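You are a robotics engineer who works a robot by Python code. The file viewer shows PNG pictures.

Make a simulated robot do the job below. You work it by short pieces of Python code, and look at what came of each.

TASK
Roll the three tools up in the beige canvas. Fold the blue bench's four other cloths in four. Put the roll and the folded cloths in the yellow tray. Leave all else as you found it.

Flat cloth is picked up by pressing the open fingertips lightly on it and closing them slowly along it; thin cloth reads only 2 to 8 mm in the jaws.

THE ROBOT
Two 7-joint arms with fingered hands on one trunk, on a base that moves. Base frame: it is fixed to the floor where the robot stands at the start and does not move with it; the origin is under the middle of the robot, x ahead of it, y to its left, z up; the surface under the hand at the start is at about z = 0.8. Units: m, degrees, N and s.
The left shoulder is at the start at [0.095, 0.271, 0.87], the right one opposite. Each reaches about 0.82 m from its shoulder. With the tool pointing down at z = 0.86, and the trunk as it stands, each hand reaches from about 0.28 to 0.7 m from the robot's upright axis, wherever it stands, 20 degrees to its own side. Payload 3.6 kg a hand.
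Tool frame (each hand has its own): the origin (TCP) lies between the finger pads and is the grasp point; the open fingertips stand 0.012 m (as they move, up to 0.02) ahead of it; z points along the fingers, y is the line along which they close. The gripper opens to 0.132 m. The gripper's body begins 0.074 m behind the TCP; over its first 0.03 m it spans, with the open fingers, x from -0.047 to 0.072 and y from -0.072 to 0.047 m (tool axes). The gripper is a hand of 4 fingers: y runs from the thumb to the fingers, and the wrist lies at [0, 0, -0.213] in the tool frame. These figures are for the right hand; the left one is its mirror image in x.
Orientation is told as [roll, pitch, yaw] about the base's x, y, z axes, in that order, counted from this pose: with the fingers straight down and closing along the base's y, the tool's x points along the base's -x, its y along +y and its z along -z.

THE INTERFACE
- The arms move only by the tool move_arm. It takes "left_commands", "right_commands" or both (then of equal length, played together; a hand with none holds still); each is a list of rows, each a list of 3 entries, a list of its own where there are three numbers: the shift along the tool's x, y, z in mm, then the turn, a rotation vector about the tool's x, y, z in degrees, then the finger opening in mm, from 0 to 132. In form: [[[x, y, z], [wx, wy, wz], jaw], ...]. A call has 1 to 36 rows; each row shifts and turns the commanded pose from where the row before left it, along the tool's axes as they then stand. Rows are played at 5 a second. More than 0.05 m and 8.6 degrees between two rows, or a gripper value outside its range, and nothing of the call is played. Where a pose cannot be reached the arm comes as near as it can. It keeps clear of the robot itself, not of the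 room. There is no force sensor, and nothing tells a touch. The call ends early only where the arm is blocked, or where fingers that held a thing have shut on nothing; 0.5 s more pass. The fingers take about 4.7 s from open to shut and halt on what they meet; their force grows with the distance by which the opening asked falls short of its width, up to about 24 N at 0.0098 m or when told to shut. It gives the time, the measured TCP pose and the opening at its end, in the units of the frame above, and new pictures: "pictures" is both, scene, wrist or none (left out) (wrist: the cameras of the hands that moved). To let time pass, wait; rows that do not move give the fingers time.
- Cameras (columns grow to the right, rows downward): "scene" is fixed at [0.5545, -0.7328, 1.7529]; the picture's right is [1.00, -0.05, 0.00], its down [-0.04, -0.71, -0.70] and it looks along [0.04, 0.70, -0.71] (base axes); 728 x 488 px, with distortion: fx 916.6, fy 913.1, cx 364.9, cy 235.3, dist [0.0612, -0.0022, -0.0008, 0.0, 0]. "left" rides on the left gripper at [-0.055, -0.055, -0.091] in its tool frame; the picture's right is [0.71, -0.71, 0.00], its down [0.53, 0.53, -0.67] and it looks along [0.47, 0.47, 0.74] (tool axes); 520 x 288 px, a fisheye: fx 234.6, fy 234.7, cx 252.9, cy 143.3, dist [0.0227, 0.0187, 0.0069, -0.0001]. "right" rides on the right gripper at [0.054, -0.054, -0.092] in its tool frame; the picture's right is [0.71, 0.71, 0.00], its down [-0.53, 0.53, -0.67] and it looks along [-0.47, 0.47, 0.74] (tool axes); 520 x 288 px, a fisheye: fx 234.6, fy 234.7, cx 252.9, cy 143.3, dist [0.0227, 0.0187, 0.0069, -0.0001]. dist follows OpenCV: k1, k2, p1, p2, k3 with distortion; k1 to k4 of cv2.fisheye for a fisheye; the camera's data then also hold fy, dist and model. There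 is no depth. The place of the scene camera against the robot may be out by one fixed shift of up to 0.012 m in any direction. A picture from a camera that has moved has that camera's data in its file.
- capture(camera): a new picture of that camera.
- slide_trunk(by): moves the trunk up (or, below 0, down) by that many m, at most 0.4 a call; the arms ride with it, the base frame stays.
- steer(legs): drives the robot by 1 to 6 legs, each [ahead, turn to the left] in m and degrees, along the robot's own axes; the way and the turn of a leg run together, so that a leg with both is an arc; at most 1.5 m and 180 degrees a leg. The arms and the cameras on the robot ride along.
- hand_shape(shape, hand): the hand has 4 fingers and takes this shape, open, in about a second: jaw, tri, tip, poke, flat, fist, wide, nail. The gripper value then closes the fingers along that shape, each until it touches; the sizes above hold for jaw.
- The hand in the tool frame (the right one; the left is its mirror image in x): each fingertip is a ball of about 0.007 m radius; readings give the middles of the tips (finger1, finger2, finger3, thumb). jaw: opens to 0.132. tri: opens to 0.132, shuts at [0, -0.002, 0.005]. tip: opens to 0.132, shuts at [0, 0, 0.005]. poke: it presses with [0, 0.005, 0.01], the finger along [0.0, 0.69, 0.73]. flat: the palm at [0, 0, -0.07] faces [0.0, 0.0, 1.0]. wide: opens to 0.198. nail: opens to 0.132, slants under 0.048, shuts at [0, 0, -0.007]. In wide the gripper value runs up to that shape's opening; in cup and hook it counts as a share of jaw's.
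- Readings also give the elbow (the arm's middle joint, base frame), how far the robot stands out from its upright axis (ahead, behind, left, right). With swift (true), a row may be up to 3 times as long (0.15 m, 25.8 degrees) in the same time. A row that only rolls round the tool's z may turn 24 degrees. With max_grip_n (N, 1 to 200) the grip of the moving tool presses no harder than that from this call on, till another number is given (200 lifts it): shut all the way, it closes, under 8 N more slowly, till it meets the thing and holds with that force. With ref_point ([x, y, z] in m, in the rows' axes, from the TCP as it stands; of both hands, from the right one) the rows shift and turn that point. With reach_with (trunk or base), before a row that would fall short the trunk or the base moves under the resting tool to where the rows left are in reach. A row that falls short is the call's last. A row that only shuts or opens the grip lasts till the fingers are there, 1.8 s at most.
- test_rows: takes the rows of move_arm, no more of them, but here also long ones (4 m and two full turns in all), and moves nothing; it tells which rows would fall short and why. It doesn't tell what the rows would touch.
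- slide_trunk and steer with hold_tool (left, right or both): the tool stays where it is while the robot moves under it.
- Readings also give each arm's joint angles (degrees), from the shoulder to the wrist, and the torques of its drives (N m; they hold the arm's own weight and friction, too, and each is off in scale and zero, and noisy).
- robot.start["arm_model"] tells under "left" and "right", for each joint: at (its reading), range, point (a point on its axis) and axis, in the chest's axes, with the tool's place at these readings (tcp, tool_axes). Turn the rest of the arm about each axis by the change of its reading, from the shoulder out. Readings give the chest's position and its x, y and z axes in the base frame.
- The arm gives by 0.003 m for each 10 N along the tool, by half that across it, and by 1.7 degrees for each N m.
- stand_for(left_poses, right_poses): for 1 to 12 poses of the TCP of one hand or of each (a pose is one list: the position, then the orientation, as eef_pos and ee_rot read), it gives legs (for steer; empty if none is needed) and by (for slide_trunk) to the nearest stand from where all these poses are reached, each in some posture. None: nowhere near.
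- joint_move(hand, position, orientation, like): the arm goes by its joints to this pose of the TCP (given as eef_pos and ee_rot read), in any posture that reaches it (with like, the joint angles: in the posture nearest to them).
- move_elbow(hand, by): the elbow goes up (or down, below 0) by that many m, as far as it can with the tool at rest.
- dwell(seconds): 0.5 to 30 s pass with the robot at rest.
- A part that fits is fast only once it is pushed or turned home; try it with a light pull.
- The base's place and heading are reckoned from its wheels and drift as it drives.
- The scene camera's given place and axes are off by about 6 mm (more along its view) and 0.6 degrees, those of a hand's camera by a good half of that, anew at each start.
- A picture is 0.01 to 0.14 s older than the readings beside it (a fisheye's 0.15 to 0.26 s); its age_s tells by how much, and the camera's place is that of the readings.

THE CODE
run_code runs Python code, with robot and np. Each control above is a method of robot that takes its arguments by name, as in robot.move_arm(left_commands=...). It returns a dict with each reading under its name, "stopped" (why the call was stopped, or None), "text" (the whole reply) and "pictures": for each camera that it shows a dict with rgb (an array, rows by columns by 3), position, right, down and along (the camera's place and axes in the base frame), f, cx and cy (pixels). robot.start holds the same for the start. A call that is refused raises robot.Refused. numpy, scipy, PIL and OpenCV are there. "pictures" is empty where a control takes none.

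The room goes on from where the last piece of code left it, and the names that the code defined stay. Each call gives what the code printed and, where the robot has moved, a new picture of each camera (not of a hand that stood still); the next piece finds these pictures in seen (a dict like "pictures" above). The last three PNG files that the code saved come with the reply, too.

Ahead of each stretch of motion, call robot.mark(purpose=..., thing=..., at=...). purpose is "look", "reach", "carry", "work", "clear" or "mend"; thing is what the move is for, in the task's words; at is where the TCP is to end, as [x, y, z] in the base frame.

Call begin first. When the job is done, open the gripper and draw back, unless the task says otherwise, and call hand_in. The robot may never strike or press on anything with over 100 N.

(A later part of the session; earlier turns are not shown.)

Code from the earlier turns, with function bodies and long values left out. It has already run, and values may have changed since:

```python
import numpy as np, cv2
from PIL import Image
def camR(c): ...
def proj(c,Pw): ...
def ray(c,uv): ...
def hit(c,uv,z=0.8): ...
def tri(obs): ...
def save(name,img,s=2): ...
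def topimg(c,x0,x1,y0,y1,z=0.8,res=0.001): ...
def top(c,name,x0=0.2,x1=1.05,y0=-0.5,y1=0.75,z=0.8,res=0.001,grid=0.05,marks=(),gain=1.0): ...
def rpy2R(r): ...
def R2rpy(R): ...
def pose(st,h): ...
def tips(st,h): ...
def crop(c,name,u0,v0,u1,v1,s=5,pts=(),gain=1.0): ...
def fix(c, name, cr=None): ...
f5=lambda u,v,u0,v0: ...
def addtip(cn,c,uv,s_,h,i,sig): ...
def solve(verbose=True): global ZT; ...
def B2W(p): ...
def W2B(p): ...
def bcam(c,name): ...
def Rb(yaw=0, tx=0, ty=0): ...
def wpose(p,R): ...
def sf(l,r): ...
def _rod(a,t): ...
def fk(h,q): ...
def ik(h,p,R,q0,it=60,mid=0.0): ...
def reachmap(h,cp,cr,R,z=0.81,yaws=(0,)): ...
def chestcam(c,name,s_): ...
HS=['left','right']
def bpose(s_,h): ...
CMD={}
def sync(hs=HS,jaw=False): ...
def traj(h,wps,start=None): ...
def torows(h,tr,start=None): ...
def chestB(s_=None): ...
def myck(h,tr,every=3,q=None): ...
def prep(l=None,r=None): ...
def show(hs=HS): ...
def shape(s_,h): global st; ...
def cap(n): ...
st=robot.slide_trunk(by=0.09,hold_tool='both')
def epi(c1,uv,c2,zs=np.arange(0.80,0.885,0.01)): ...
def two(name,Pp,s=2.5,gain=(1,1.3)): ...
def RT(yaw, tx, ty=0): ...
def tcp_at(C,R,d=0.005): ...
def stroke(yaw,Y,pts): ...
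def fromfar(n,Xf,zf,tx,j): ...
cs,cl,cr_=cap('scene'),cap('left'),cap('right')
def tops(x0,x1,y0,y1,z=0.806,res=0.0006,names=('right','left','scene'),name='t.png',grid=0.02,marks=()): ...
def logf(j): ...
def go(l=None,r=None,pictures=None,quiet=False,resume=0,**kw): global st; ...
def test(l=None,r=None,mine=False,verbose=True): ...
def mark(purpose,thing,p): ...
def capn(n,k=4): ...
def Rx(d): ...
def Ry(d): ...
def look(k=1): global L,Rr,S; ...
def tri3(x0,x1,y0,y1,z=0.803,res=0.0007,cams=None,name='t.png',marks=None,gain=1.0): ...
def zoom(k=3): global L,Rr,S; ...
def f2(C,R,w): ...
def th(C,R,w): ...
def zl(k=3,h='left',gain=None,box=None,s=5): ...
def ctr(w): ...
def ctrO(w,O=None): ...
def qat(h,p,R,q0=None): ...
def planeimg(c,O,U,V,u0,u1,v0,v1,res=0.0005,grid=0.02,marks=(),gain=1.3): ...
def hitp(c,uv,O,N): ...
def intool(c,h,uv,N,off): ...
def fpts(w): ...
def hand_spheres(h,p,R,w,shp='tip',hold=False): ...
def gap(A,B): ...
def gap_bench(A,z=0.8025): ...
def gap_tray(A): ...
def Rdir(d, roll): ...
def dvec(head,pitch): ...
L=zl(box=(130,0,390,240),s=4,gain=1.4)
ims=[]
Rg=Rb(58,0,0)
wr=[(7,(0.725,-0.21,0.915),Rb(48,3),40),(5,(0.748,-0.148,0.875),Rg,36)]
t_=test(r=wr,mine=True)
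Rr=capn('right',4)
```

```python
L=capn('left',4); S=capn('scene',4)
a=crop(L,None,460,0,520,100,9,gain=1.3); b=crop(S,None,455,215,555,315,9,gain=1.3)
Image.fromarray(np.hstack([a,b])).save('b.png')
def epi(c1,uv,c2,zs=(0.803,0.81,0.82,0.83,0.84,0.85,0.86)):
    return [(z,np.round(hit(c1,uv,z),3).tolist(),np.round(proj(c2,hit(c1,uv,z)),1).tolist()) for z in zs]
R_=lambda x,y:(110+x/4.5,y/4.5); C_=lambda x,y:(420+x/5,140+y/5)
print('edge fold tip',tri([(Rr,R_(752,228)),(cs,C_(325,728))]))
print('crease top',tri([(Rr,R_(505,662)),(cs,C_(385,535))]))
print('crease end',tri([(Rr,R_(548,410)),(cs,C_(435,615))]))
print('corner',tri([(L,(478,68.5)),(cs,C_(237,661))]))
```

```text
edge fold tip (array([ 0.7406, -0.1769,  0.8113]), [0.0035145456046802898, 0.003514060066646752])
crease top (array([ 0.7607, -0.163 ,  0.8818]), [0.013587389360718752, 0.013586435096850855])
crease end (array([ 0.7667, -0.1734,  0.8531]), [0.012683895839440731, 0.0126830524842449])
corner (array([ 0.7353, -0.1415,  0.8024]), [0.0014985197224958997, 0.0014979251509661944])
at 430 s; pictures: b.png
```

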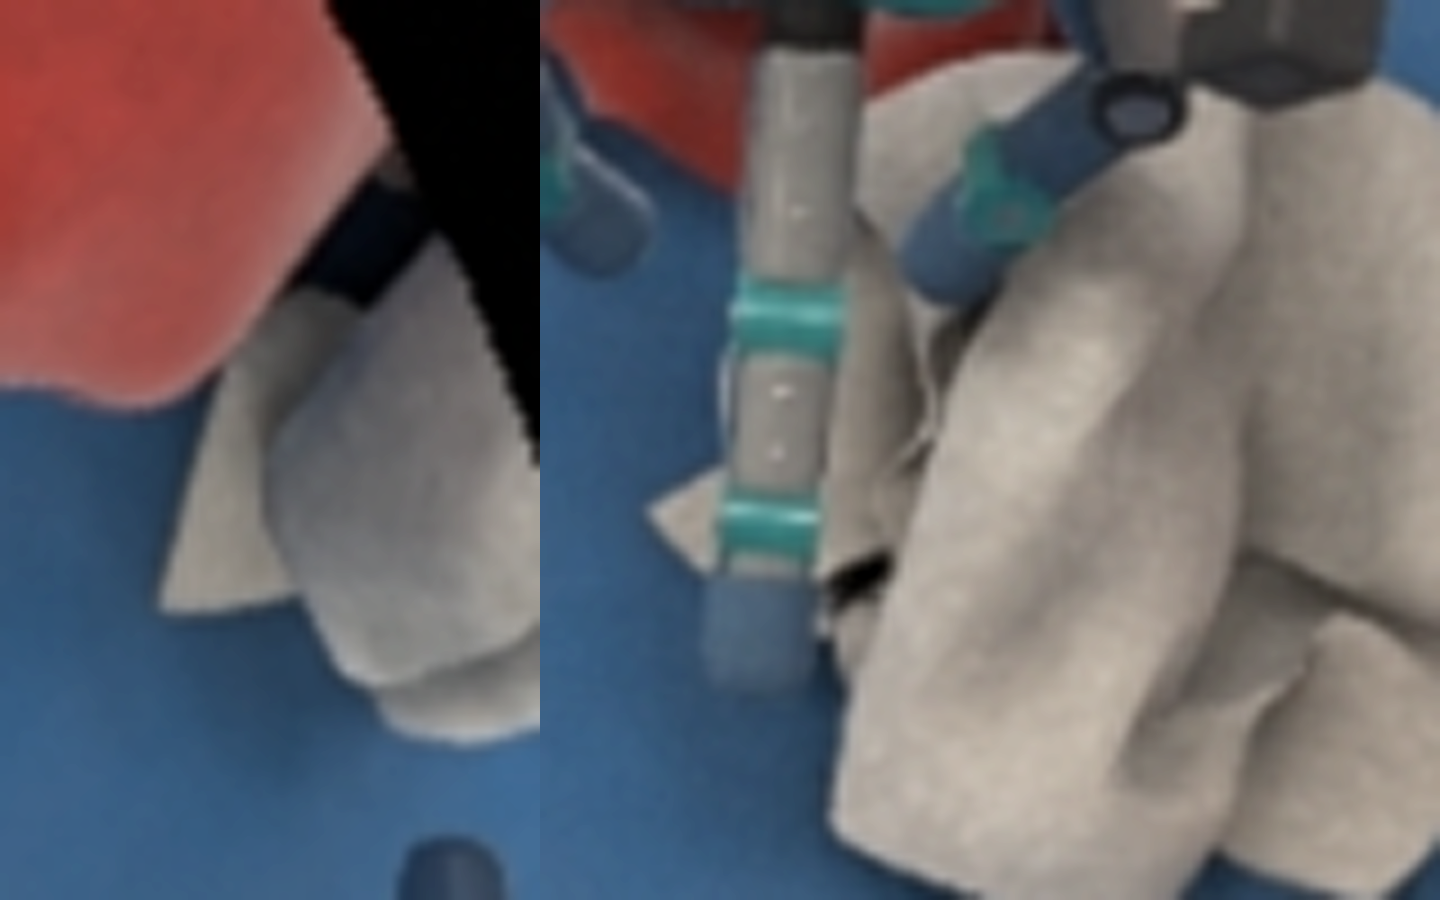

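```python
a=crop(cs,None,455,205,595,335,5,gain=1.2); b=crop(S,None,455,205,595,335,5,gain=1.2)
Image.fromarray(np.hstack([a,b])).save('b.png')
print(cs['position'],S['position'],np.round(W2B(tips(st,'right')),3))
```

```text
[ 0.2388 -0.8737  1.7488] [ 0.2388 -0.8737  1.7488] [[ 0.696 -0.229  0.885]
 [ 0.727 -0.136  0.871]
 [ 0.799 -0.067  0.885]
 [ 0.769 -0.163  0.871]]
at 430 s; pictures: b.png
```

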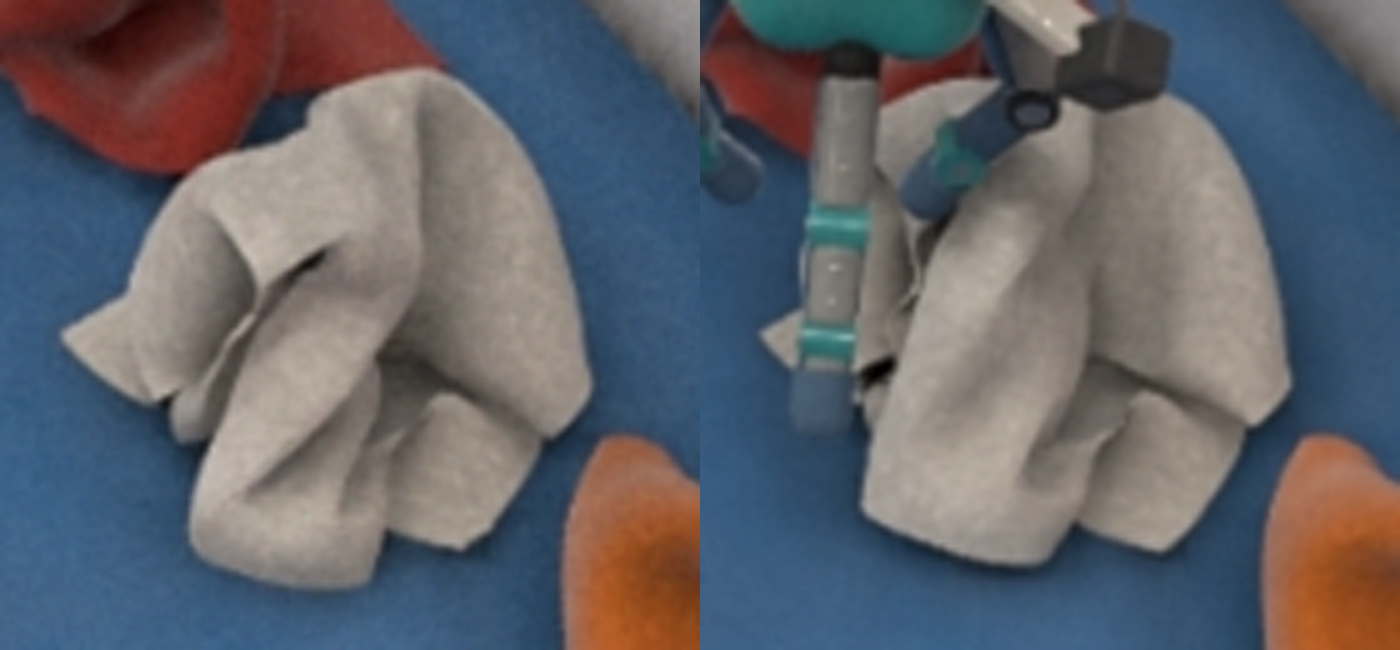

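```python
S_=lambda x,y:(455+(x-540)/9,215+y/9); L_=lambda x,y:(460+x/9,y/9)
print('edge fold tip',tri([(Rr,R_(752,228)),(S,S_(820,590))]))
print('edge pt',tri([(Rr,R_(562,308)),(S,S_(932,432))]))
for z,p,uv in epi(Rr,R_(505,662),S,(0.83,0.84,0.85,0.86,0.87,0.88)): print(z,p,(np.array(uv)-[455,215])*9+[540,0])
print('corner',tri([(L,L_(160,610)),(S,S_(645,512))]))
print('corner in right cam',(proj(Rr,np.array([0.736,-0.139,0.803]))-[110,0])*4.5)
for z,p,uv in epi(L,L_(268,470),Rr,(0.82,0.83,0.84,0.85,0.86,0.87)): print(z,p,(np.array(uv)-[110,0])*4.5)
for z,p,uv in epi(L,L_(350,680),Rr,(0.81,0.82,0.83,0.84,0.85,0.86)): print(z,p,(np.array(uv)-[110,0])*4.5)
```

```text
edge fold tip (array([ 0.7415, -0.1788,  0.8217]), [0.0019887911793019723, 0.001988139968645503])
edge pt (array([ 0.7652, -0.1682,  0.8367]), [0.0027495635134361235, 0.002748975789292324])
0.83 [0.762, -0.095, 0.83] [659.7 153. ]
0.84 [0.762, -0.105, 0.84] [695.7 145.8]
0.85 [0.762, -0.114, 0.85] [732.6 138.6]
0.86 [0.763, -0.124, 0.86] [770.4 131.4]
0.87 [0.763, -0.133, 0.87] [808.2 124.2]
0.88 [0.763, -0.143, 0.88] [847.8 116.1]
corner (array([ 0.7356, -0.1403,  0.802 ]), [0.0008058115552617315, 0.0008048143613793547])
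corner in right cam [709.1642 400.1138]
0.82 [0.763, -0.126, 0.82] [529.65 486.  ]
0.83 [0.765, -0.11, 0.83] [500.85 595.35]
0.84 [0.766, -0.095, 0.84] [473.85 701.55]
0.85 [0.768, -0.079, 0.85] [448.65 803.7 ]
0.86 [0.769, -0.063, 0.86] [426.15 899.55]
0.87 [0.77, -0.048, 0.87] [405.9  988.65]
0.81 [0.732, -0.19, 0.81] [824.85 135.  ]
0.82 [0.735, -0.172, 0.82] [779.4 262.8]
0.83 [0.738, -0.154, 0.83] [731.7  396.45]
0.84 [0.741, -0.137, 0.84] [683.55 531.45]
0.85 [0.743, -0.119, 0.85] [636.3 663.3]
0.86 [0.746, -0.101, 0.86] [591.75 788.85]
at 430 s; pictures: none, as the robot has not moved
```

```python
for h in HS: print(h,[j['range'] for j in robot.start['arm_model'][h]['joints']] if 'joints' in robot.start['arm_model'][h] else robot.start['arm_model'][h].keys())
def armpts(h,p,R,q=None):
    cp,cr=chestB(); q=np.array(st[h+'_joint angles']) if q is None else q
    for _ in range(3): q,e,ps=ik(h,cr.T@(np.array(p)-cp),cr.T@R,q,mid=0.05)
    return q,e,[cp+cr@x for x in ps]
def segd(a,b,c,d):
    A=np.linspace(a,b,30); B=np.linspace(c,d,60); return np.linalg.norm(A[:,None]-B[None],axis=2).min()
def vis(h,p,R,T):
    q,e,P=armpts(h,p,R); C=np.array(S['position']); w=np.array(p)-0.213*R[:,2]
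    return np.round(q),round(e,3),np.round(P[3],2),[round(min(segd(P[1],P[3],C,np.array(t)),segd(P[3],w,C,np.array(t)))-0.06,2) for t in T]
for p in [(0.62,-0.10,1.15),(0.68,-0.12,1.15),(0.68,-0.18,1.15)]:
    for R in (Rb(58,0),Rb(58,15),Rb(58,30)):
        print(p,vis('right',p,R,[(p[0]+dx,p[1]+dy,z) for z in (0.88,1.0) for dx,dy in ((0,0),(-0.05,0.05))]))
```

```text
left dict_keys(['at', 'range', 'point', 'axis', 'slides', 'tcp', 'tool_axes'])
right dict_keys(['at', 'range', 'point', 'axis', 'slides', 'tcp', 'tool_axes'])
(0.62, -0.1, 1.15) (array([121.,  41., -88.,  76., 123., -94., -89.]), np.float64(0.0), array([ 0.45, -0.33,  1.32]), [np.float64(0.06), np.float64(0.03), np.float64(0.02), np.float64(-0.01)])
(0.62, -0.1, 1.15) (array([125.,  47., -90.,  92., 113., -83., -79.]), np.float64(0.0), array([ 0.43, -0.36,  1.34]), [np.float64(0.06), np.float64(0.03), np.float64(0.02), np.float64(-0.01)])
(0.62, -0.1, 1.15) (array([129.,  50., -94., 105.,  99., -75., -67.]), np.float64(0.0), array([ 0.41, -0.37,  1.36]), [np.float64(0.06), np.float64(0.03), np.float64(0.02), np.float64(-0.01)])
(0.68, -0.12, 1.15) (array([ 118.,   36.,  -89.,   58.,  120.,  -99., -101.]), np.float64(0.0), array([ 0.47, -0.31,  1.31]), [np.float64(0.08), np.float64(0.05), np.float64(0.05), np.float64(0.01)])
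(0.68, -0.12, 1.15) (array([121.,  44., -91.,  78., 111., -85., -91.]), np.float64(0.0), array([ 0.45, -0.35,  1.33]), [np.float64(0.07), np.float64(0.04), np.float64(0.04), np.float64(-0.0)])
(0.68, -0.12, 1.15) (array([125.,  49., -95.,  94.,  98., -73., -78.]), np.float64(0.0), array([ 0.43, -0.37,  1.34]), [np.float64(0.06), np.float64(0.04), np.float64(0.04), np.float64(-0.0)])
(0.68, -0.18, 1.15) (array([ 117.,   45.,  -91.,   64.,  119.,  -98., -105.]), np.float64(0.0), array([ 0.46, -0.36,  1.31]), [np.float64(0.08), np.float64(0.05), np.float64(0.05), np.float64(0.0)])
(0.68, -0.18, 1.15) (array([120.,  53., -92.,  83., 110., -84., -94.]), np.float64(0.0), array([ 0.43, -0.39,  1.32]), [np.float64(0.06), np.float64(0.03), np.float64(0.04), np.float64(-0.0)])
(0.68, -0.18, 1.15) (array([123.,  59., -95.,  99.,  97., -73., -82.]), np.float64(0.0), array([ 0.41, -0.42,  1.34]), [np.float64(0.06), np.float64(0.02), np.float64(0.04), np.float64(-0.0)])
at 430 s; pictures: none, as the robot has not moved
```

```python
for h in HS: print(h,robot.start['arm_model'][h]['range'])
Rg2=Rb(58,5,6)
wr=[(5,(0.755,-0.151,0.838),Rg2,42),(2,(0.755,-0.151,0.835),Rg2,30)]
t_=test(r=wr); assert 'every row is in reach' in t_
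print(gap_bench(hand_spheres('right',(0.755,-0.151,0.835),Rg2,10,'tip',True)))
mark('reach','grey cloth',(0.755,-0.151,0.835))
go(r=wr,max_grip_n=24,quiet=True); go(r=[(1,None,None,0)],max_grip_n=24)
Rr=capn('right',3); S=capn('scene',2); L=capn('left',2)
a=crop(Rr,None,160,20,360,200,4,gain=1.5); b=crop(S,None,440,200,600,344,5,gain=1.2); Image.fromarray(np.hstack([a,b])).save('b.png')
```

```text
left [[-66.0, 170.0], [-23.0, 147.0], [-147.0, 147.0], [2.0, 144.0], [-164.0, 164.0], [-115.0, 115.0], [-172.0, 172.0]]
right [[-66.0, 170.0], [-23.0, 147.0], [-147.0, 147.0], [2.0, 144.0], [-164.0, 164.0], [-115.0, 115.0], [-172.0, 172.0]]
right rows 7 max step 9.7 mm 1.8 deg
every row is in reach
right fingertips at the last pose, as now bent (base frame): [[0.74, 0.047, 0.832], [0.733, 0.147, 0.83], [0.773, 0.235, 0.858], [0.781, 0.139, 0.831]]
0.011304943861094596
t 434.8
right p [ 0.755  -0.1517  0.8362] err mm [-0.  -0.7  1.2] deg [-0. -0.  0.] w 0.0 tip q [  92.   29. -105.   54.  115.  -59. -111.] tau [17.54, 5.66, 3.86, -1.26, -0.05, 0.06, -0.11]
at 435 s; pictures: scene, right, b.png
```

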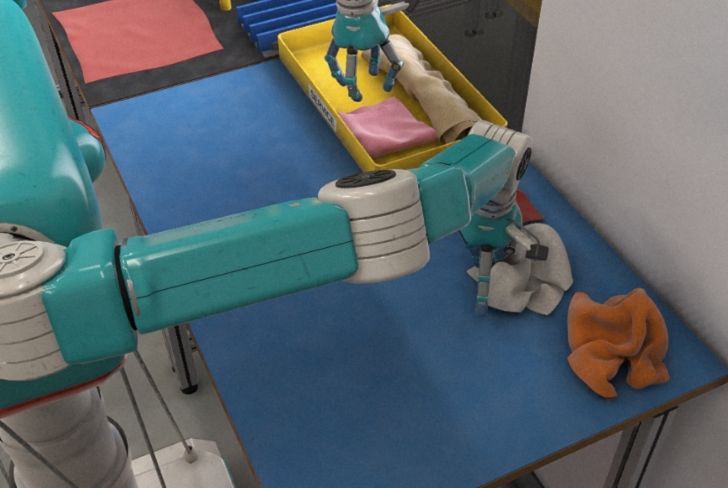

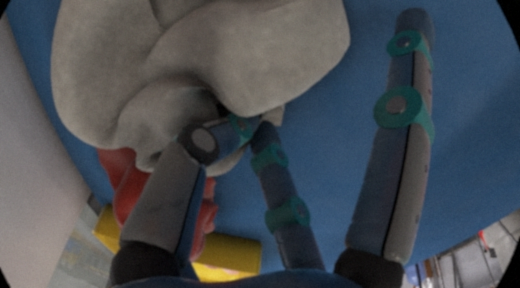

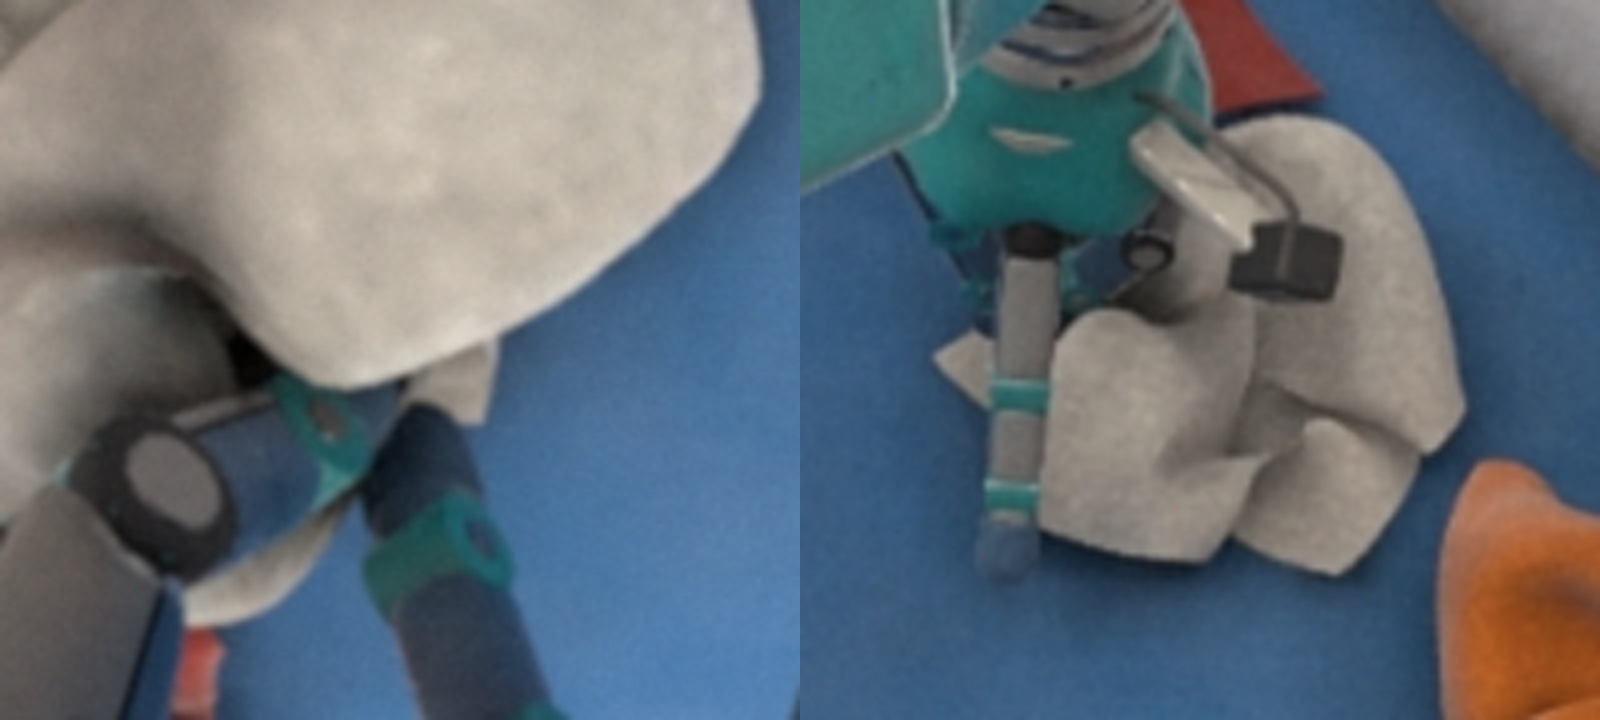

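```python
mark('mend','grey cloth',(0.751,-0.149,0.8145))
wr=[(5,(0.754,-0.151,0.832),Rb(58,2,2),36),(5,(0.751,-0.149,0.8150),Rg,40),(2,None,None,None)]
t_=test(r=wr); assert 'every row is in reach' in t_
go(r=wr,max_grip_n=6)
Rr=capn('right',3); S=capn('scene',2); L=capn('left',2)
a=crop(Rr,None,160,20,360,200,4,gain=1.5); b=crop(S,None,440,200,600,344,5,gain=1.2); Image.fromarray(np.hstack([a,b])).save('b.png'); crop(L,'t.png',440,0,520,110,7,gain=1.3)
```

```text
right rows 12 max step 4.9 mm 1.1 deg
every row is in reach
right fingertips at the last pose, as now bent (base frame): [[0.737, 0.059, 0.817], [0.748, 0.143, 0.807], [0.767, 0.228, 0.818], [0.76, 0.141, 0.808]]
t 437.4
right p [ 0.7507 -0.1496  0.8175] err mm [-0.3 -0.6  2.5] deg [-0.2 -0.1  0.1] w 0.0405 tip q [  90.   20. -106.   40.  115.  -68. -115.] tau [16.42, 5.28, 2.25, -0.93, -0.16, 0.0, -0.09]
at 437 s; pictures: scene, right, b.png, t.png
```

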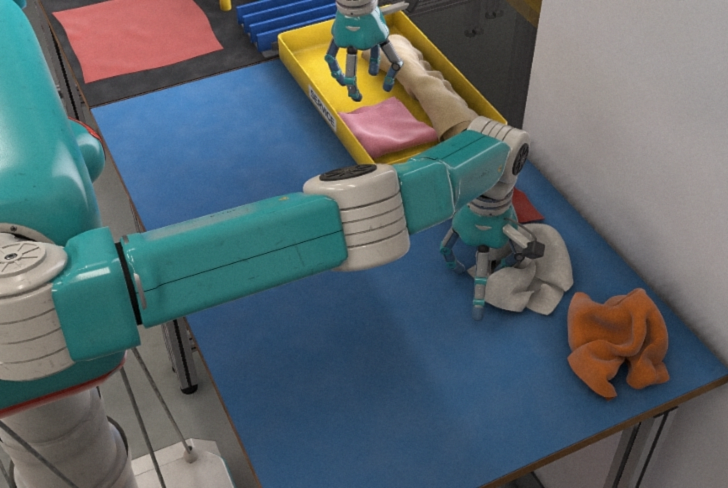

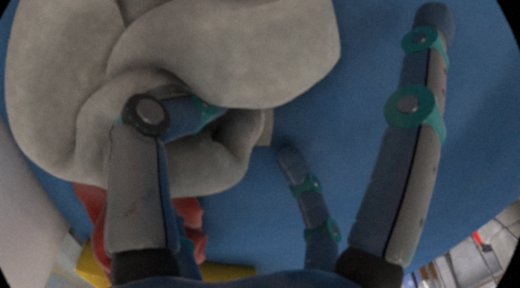

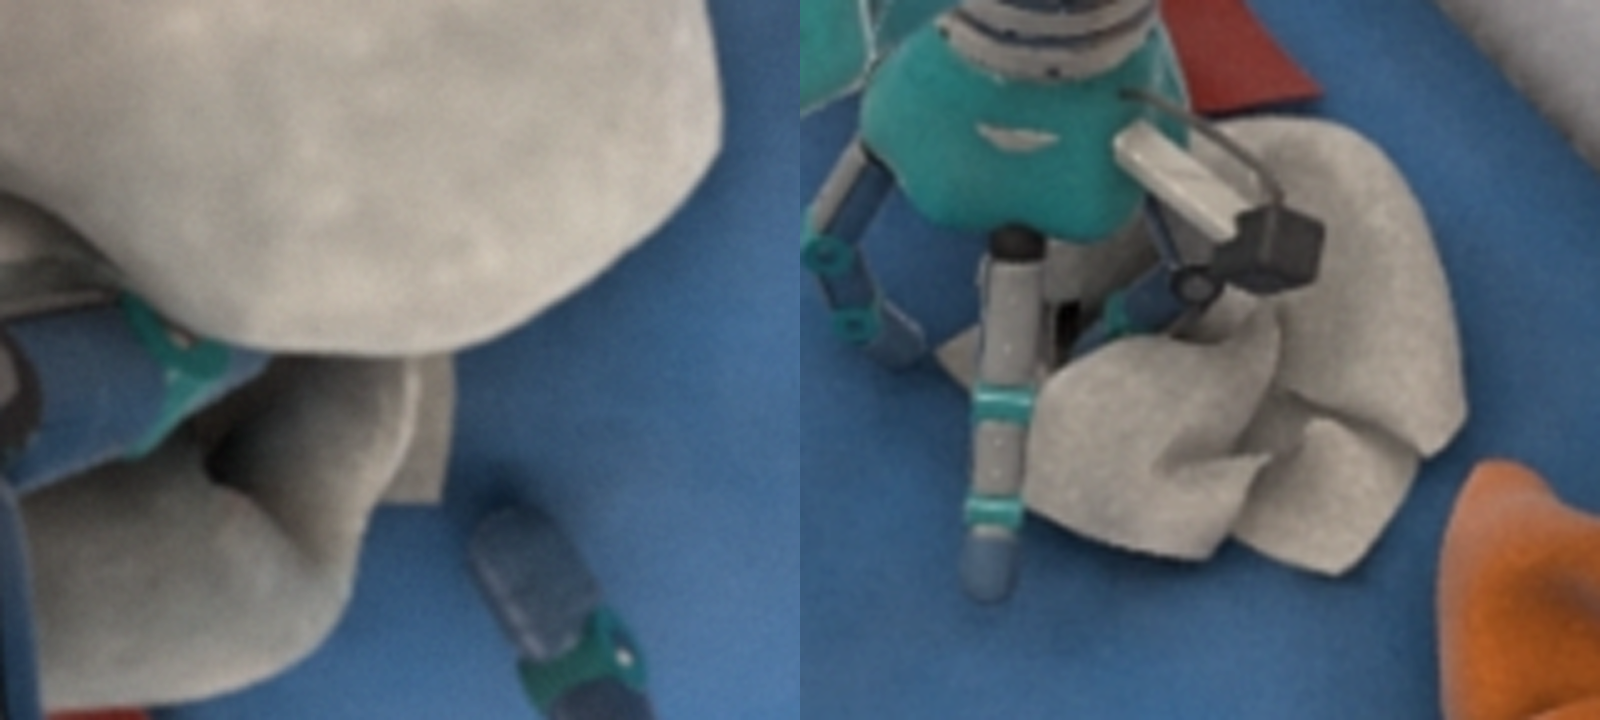

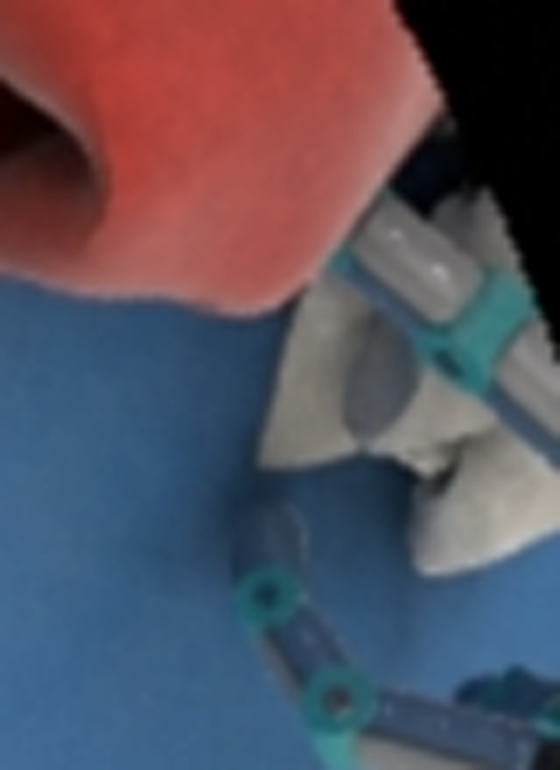

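```python
mark('reach','grey cloth',(0.751,-0.149,0.815))
go(r=[(5,None,None,20)],max_grip_n=6,quiet=True); go(r=[(3,(0.751,-0.149,0.8145),None,8),(1,None,None,0)],max_grip_n=8,quiet=True); print(st['right_gripper_width']); go(r=[(1,None,None,0)],max_grip_n=24)
Rr=capn('right',3); S=capn('scene',2); L=capn('left',2)
a=crop(Rr,None,160,20,360,200,4,gain=1.5); b=crop(L,None,440,0,520,103,7,gain=1.3)[:720]; Image.fromarray(np.hstack([a,b])).save('b.png')
```

```text
0.0123
t 443.1
right p [ 0.7511 -0.1497  0.8155] err mm [ 0.1 -0.7  1. ] deg [-0.1 -0.   0. ] w 0.0112 tip q [  90.   20. -106.   40.  116.  -68. -115.] tau [16.68, 4.47, 2.86, -1.19, 0.1, -0.04, -0.09]
at 443 s; pictures: scene, right, b.png
```

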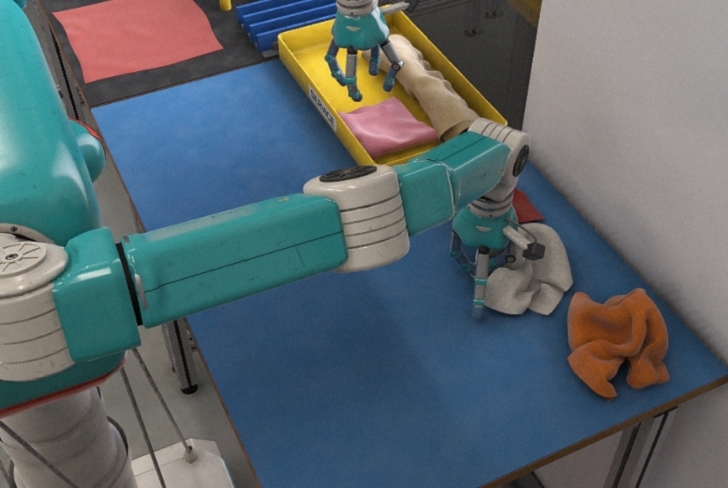

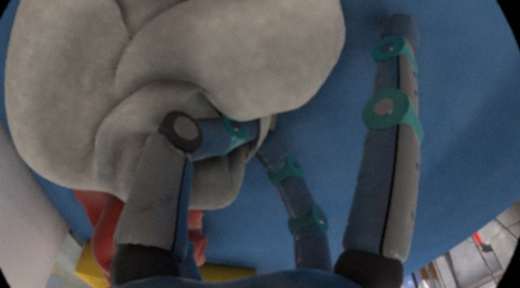

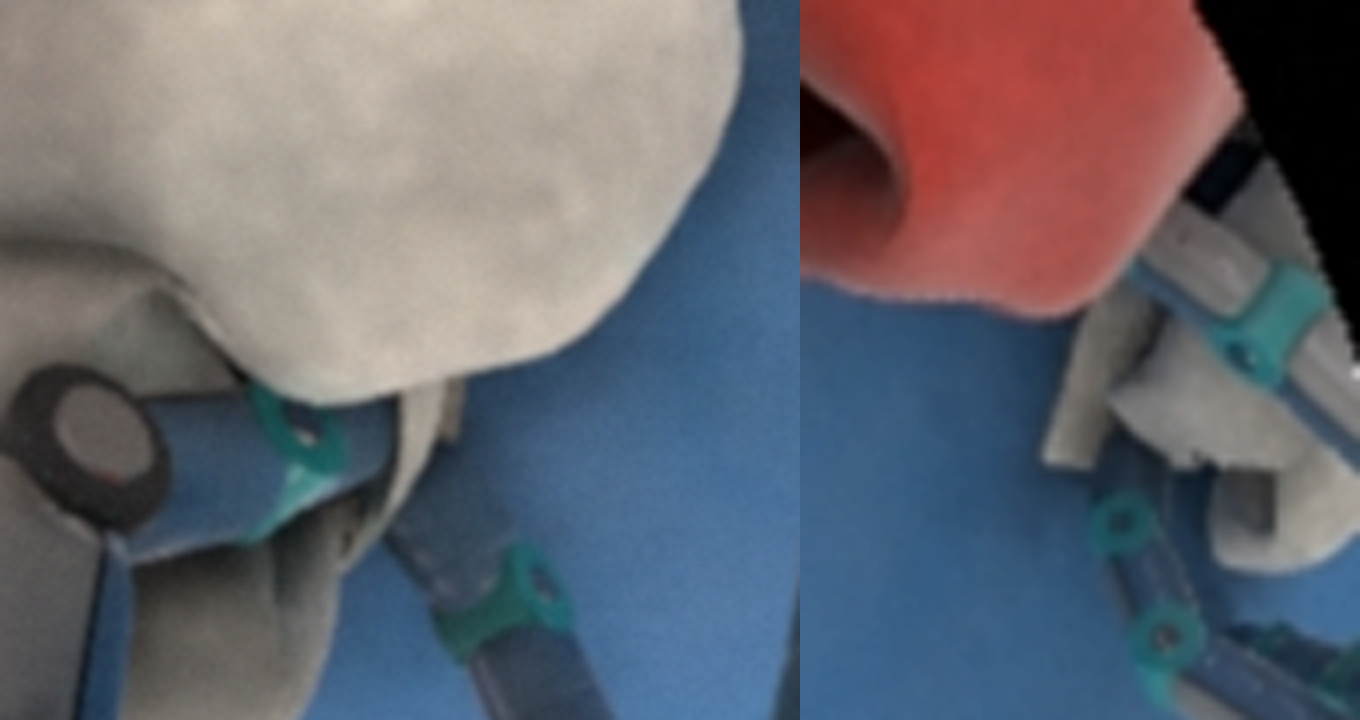

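```python
PH=np.array([0.66,-0.12,1.15])
wr=[(4,(0.745,-0.149,0.865),Rg,None),(8,(0.70,-0.135,1.03),Rb(58,8),None),(7,PH,Rb(58,14),None)]
wl=[(9,(0.705,0.15,0.97),Rb(45,2,-32),56),(10,(0.68,0.11,0.99),Rb(45,0,-65),56)]
t_=test(l=wl,r=wr); assert t_.count('out of reach')==0
tr,n=prep(wl,wr)
print(min(gap(hand_spheres('left',*a,'jaw'),hand_spheres('right',b[0],b[1],10,'tip',True)) for a,b in zip(tr['left'],tr['right'])),min(gap_tray(hand_spheres('left',*a,'jaw')) for a in tr['left']))
mark('carry','grey cloth',PH)
go(l=wl,r=wr); look(3); crop(S,'t.png',380,30,660,310,4.5,gain=1.15)
```

```text
left rows 19 max step 7.9 mm 3.6 deg
right rows 19 max step 23.6 mm 1.2 deg
every row is in reach
left fingertips at the last pose, as now bent (base frame): [[0.61, 0.371, 0.967], [0.564, 0.352, 0.967], [0.572, 0.334, 1.012], [0.618, 0.351, 1.012]]
right fingertips at the last pose, as now bent (base frame): [[0.643, 0.053, 1.139], [0.651, 0.137, 1.147], [0.67, 0.216, 1.16], [0.665, 0.134, 1.149]]
0.17498126943820733 0.05387925540852152
t 447.3
left p [0.6807 0.1104 0.992 ] err mm [0.7 0.4 2. ] deg [ 0.2 -0.1 -0.1] w 0.0548 jaw q [ 64.  53. -55.  81. -44.  58. -25.] tau [14.79, 4.85, 5.95, -0.01, 0.46, -0.12, 0.04]
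right p [ 0.6588 -0.1203  1.1516] err mm [-1.2 -0.3  1.6] deg [ 0.2  0.  -0.1] w 0.0112 tip q [ 129.   46. -101.   83.  119.  -79.  -91.] tau [13.95, 3.66, 4.25, -2.76, -0.17, 0.03, -0.09]
at 450 s; pictures: scene, right, left, b.png, t.png
```

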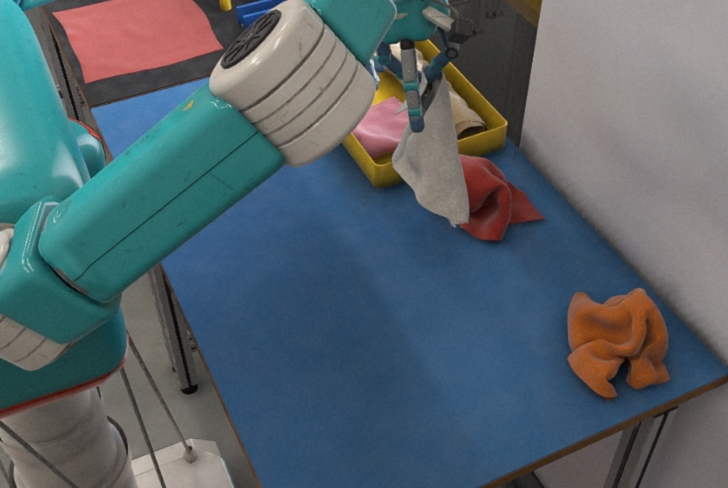

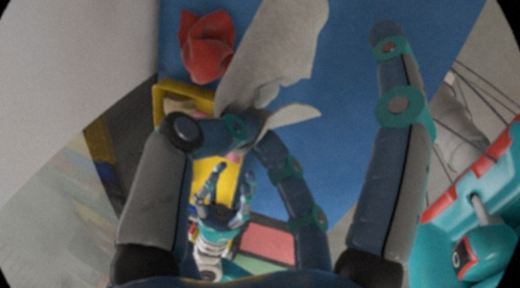

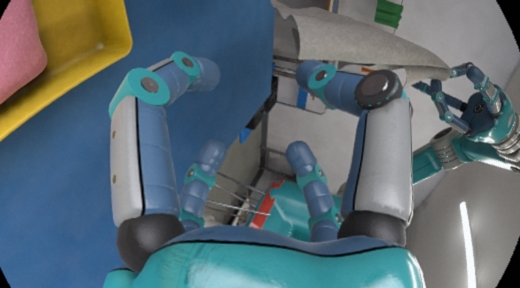

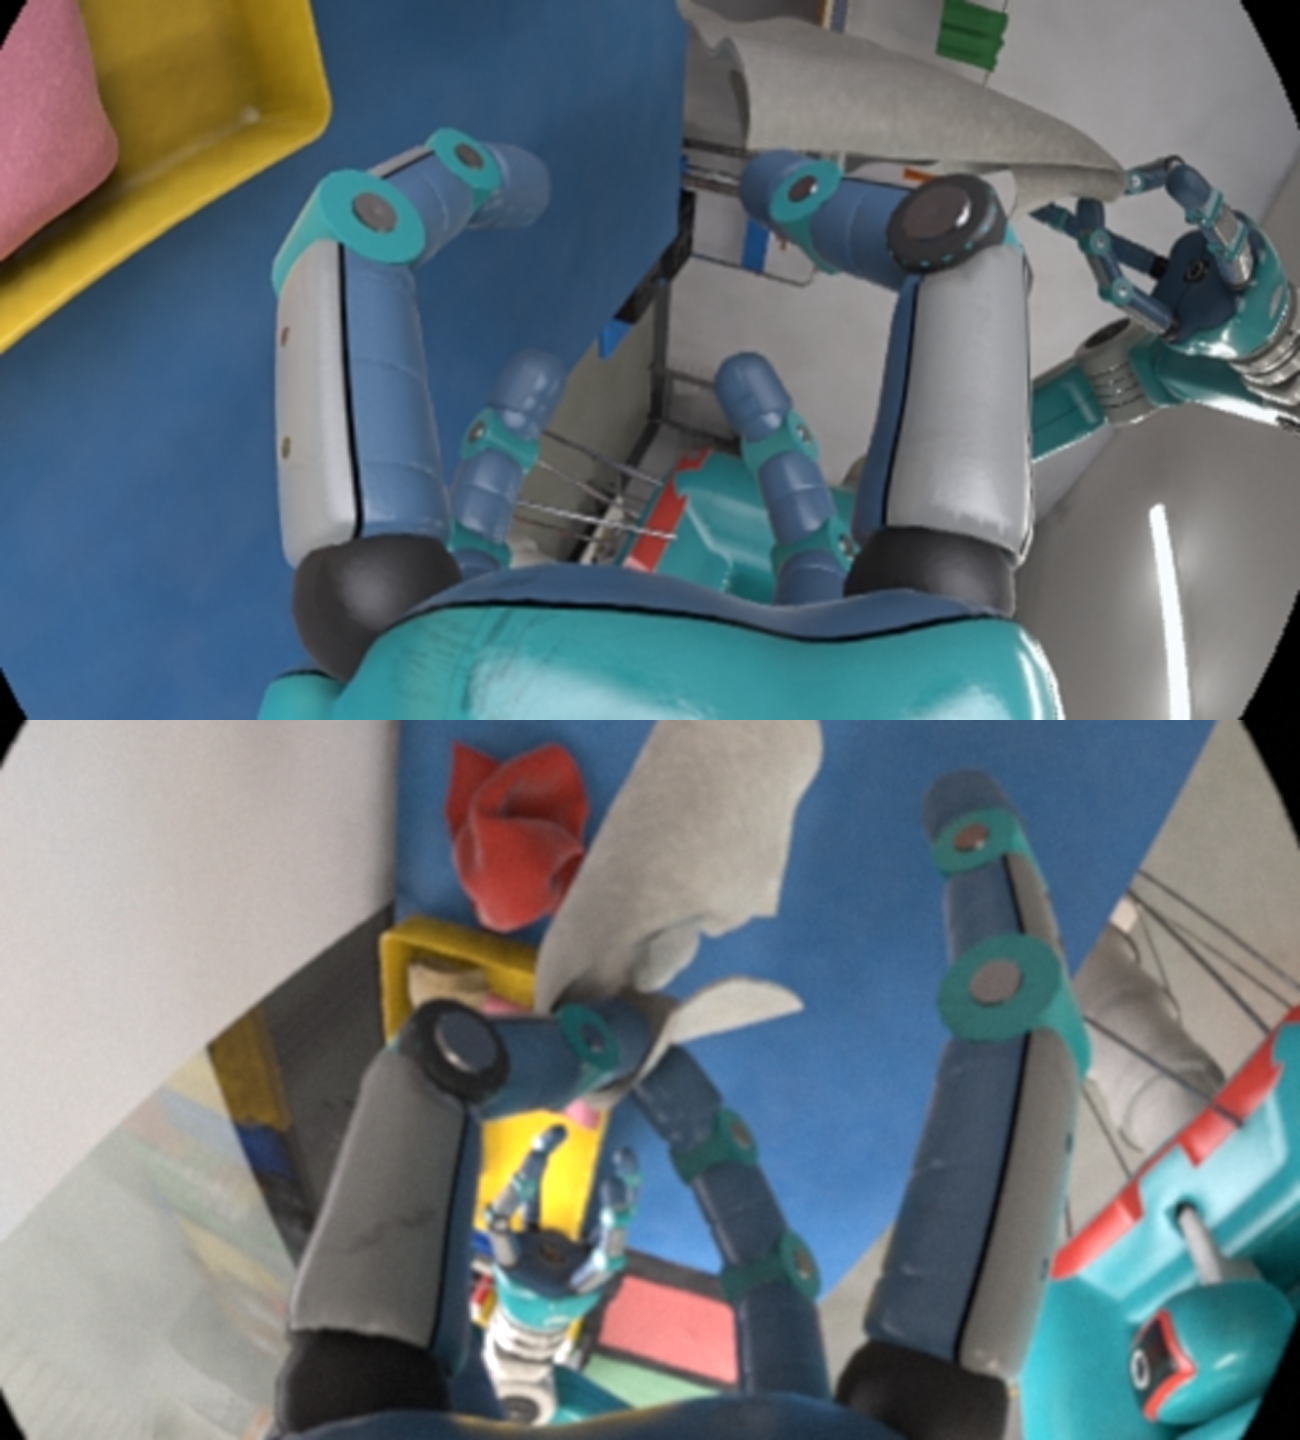

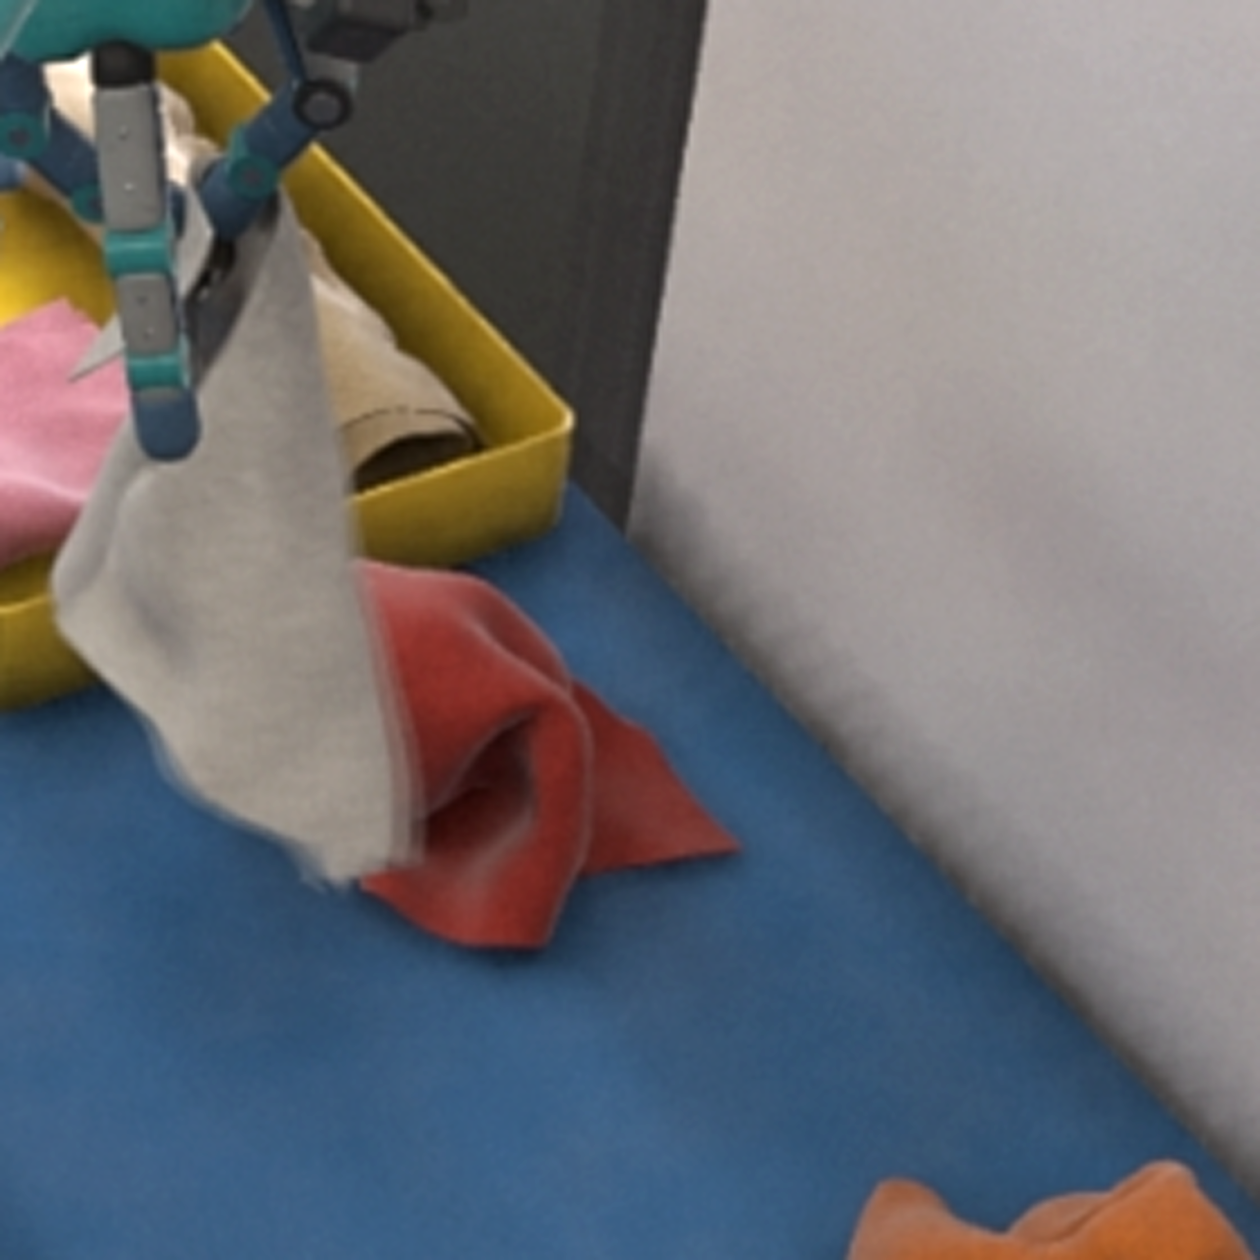

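```python
src='''
def virt(c,T,half=0.18,W=620,H=900,gain=1.2,upv=(0,0,1.)):
    P=np.array(c['position']); a=np.array(T,float)-P; D=np.linalg.norm(a); a/=D
    r=np.cross(a,upv); r/=np.linalg.norm(r); d=np.cross(a,r); f=H/2*D/half
    u,v=np.meshgrid(np.arange(W)-W/2,np.arange(H)-H/2)
    Wp=P+a+u[...,None]*r/f+v[...,None]*d/f
    uv=proj(c,Wp).astype(np.float32)
    im=np.clip(cv2.remap(c['rgb'],uv[...,0],uv[...,1],cv2.INTER_CUBIC).astype(float)*gain,0,255).astype(np.uint8)
    return dict(rgb=im,position=P,right=r,down=d,along=a,f=f,fy=f,cx=W/2,cy=H/2,dist=[0,0,0,0,0],model='pinhole')
def views(T,half=0.18,cams=None,W=520,H=900,name='b.png',marks=(),gains=None,k=3):
    global S,L,Rr,V
    if cams is None:
        S=capn('scene',k); L=capn('left',k); Rr=capn('right',k); cams=(S,L,Rr); gains=(1.2,1.2,1.5)
    V=[]
    for c,g in zip(cams,gains or [1.2]*len(cams)):
        a=np.array(T)-np.array(c['position']); a/=np.linalg.norm(a)
        V.append(virt(c,T,half,W,H,g,(0,0,1.) if abs(a[2])<0.85 else (0,1.,0)))
    ims=[]
    for v_ in V:
        im=v_['rgb'].copy()
        for i,m in enumerate(marks):
            q=tuple(int(x) for x in np.round(proj(v_,np.array(m)))); cv2.drawMarker(im,q,(0,255,0),cv2.MARKER_CROSS,12,1); cv2.putText(im,str(i),(q[0]+5,q[1]-5),0,0.5,(0,255,0),1)
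        ims.append(im)
    Image.fromarray(np.hstack(ims)).save(name)
def vt(*pts):
    W=V[0]['rgb'].shape[1]
    p,e=tri([(V[int(x//W)],(x%W,y)) for x,y in pts]); return np.round(p,4),np.round(e,4)
'''
exec(src); open('/workdir/runs/start0/lib11.py','w').write(src)
views((0.66,-0.13,1.02),0.18); print(st['t'])
```

```text
447.3
at 450 s; pictures: b.png
```

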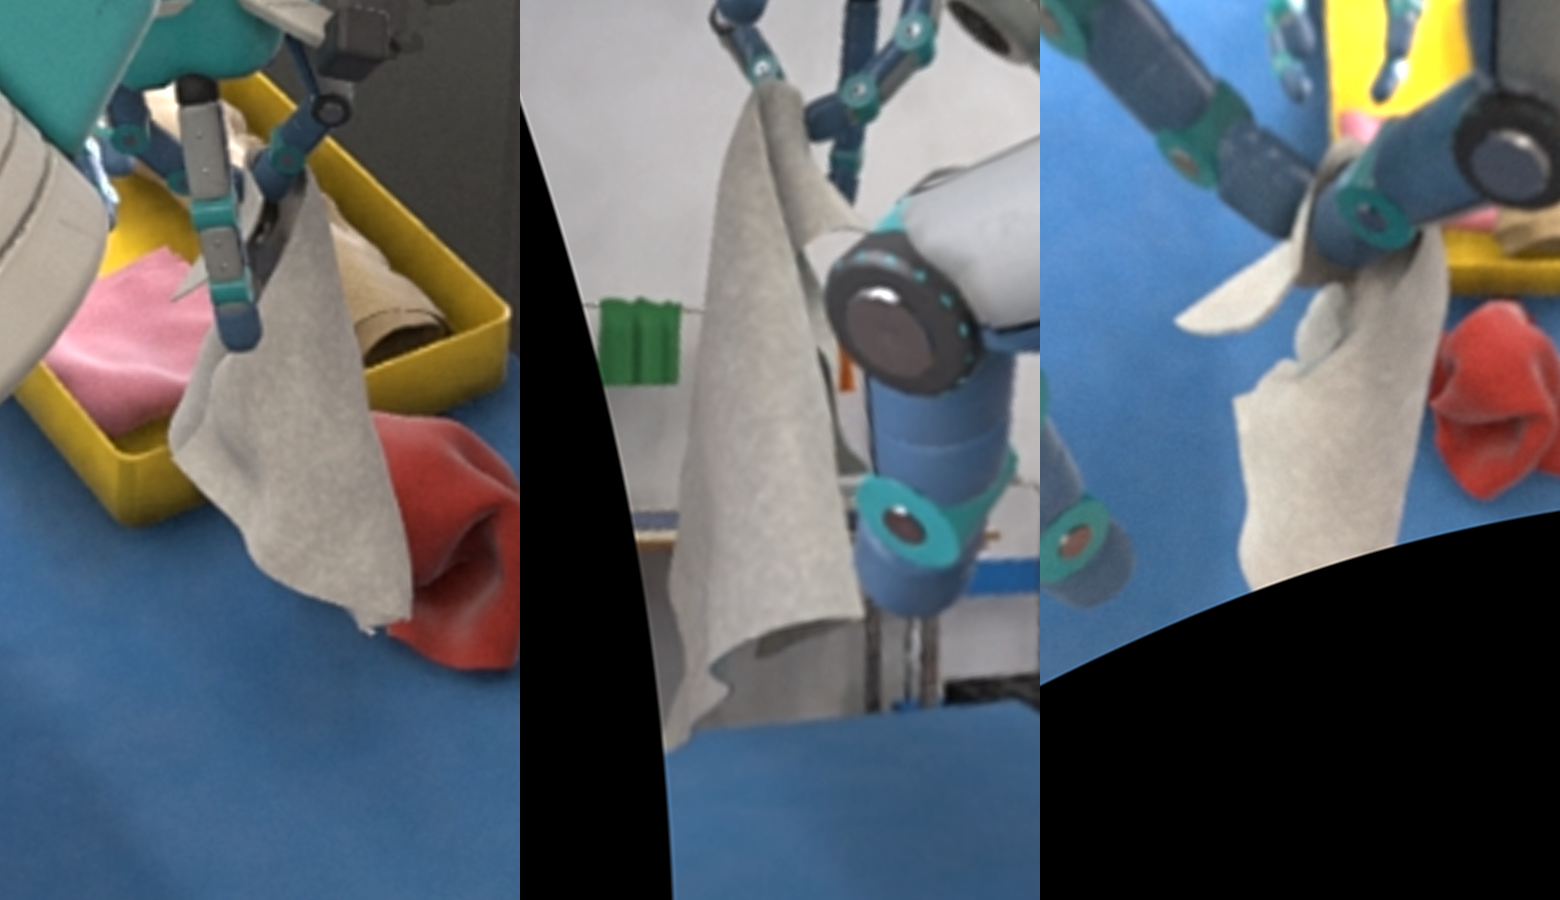

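```python
print('near grip',vt((172,300),(1175,322)))
print('lowest',vt((370,633),(668,750)))
print('other side',vt((175,460),(1234,398)))
def epiv(pt,ds,name='t.png'):
    W=V[0]['rgb'].shape[1]; c=V[int(pt[0]//W)]; r=ray(c,(pt[0]%W,pt[1])); P=[np.array(c['position'])+r*d for d in ds]
    ims=[]
    for v_ in V:
        im=v_['rgb'].copy()
        for i,m in enumerate(P):
            q=tuple(int(x) for x in np.round(proj(v_,m))); cv2.circle(im,q,2,(0,255,0),-1); cv2.putText(im,str(i),(q[0]+4,q[1]-4),0,0.4,(0,255,0),1)
        ims.append(im)
    Image.fromarray(np.hstack(ims)).save(name)
    for i,m in enumerate(P): print(i,np.round(m,3))
epiv((862,615),np.arange(0.24,0.40,0.02))
```

```text
near grip (array([ 0.6257, -0.1206,  1.1032]), array([0.0015, 0.0015]))
lowest (array([ 0.7068, -0.1384,  0.9014]), array([0.0028, 0.0028]))
other side (array([ 0.633 , -0.1047,  1.0081]), array([0.0017, 0.0017]))
0 [ 0.668 -0.021  0.978]
1 [ 0.661 -0.039  0.973]
2 [ 0.653 -0.058  0.969]
3 [ 0.646 -0.076  0.964]
4 [ 0.639 -0.094  0.96 ]
5 [ 0.632 -0.112  0.956]
6 [ 0.625 -0.13   0.951]
7 [ 0.617 -0.148  0.947]
8 [ 0.61  -0.166  0.943]
at 450 s; pictures: t.png
```

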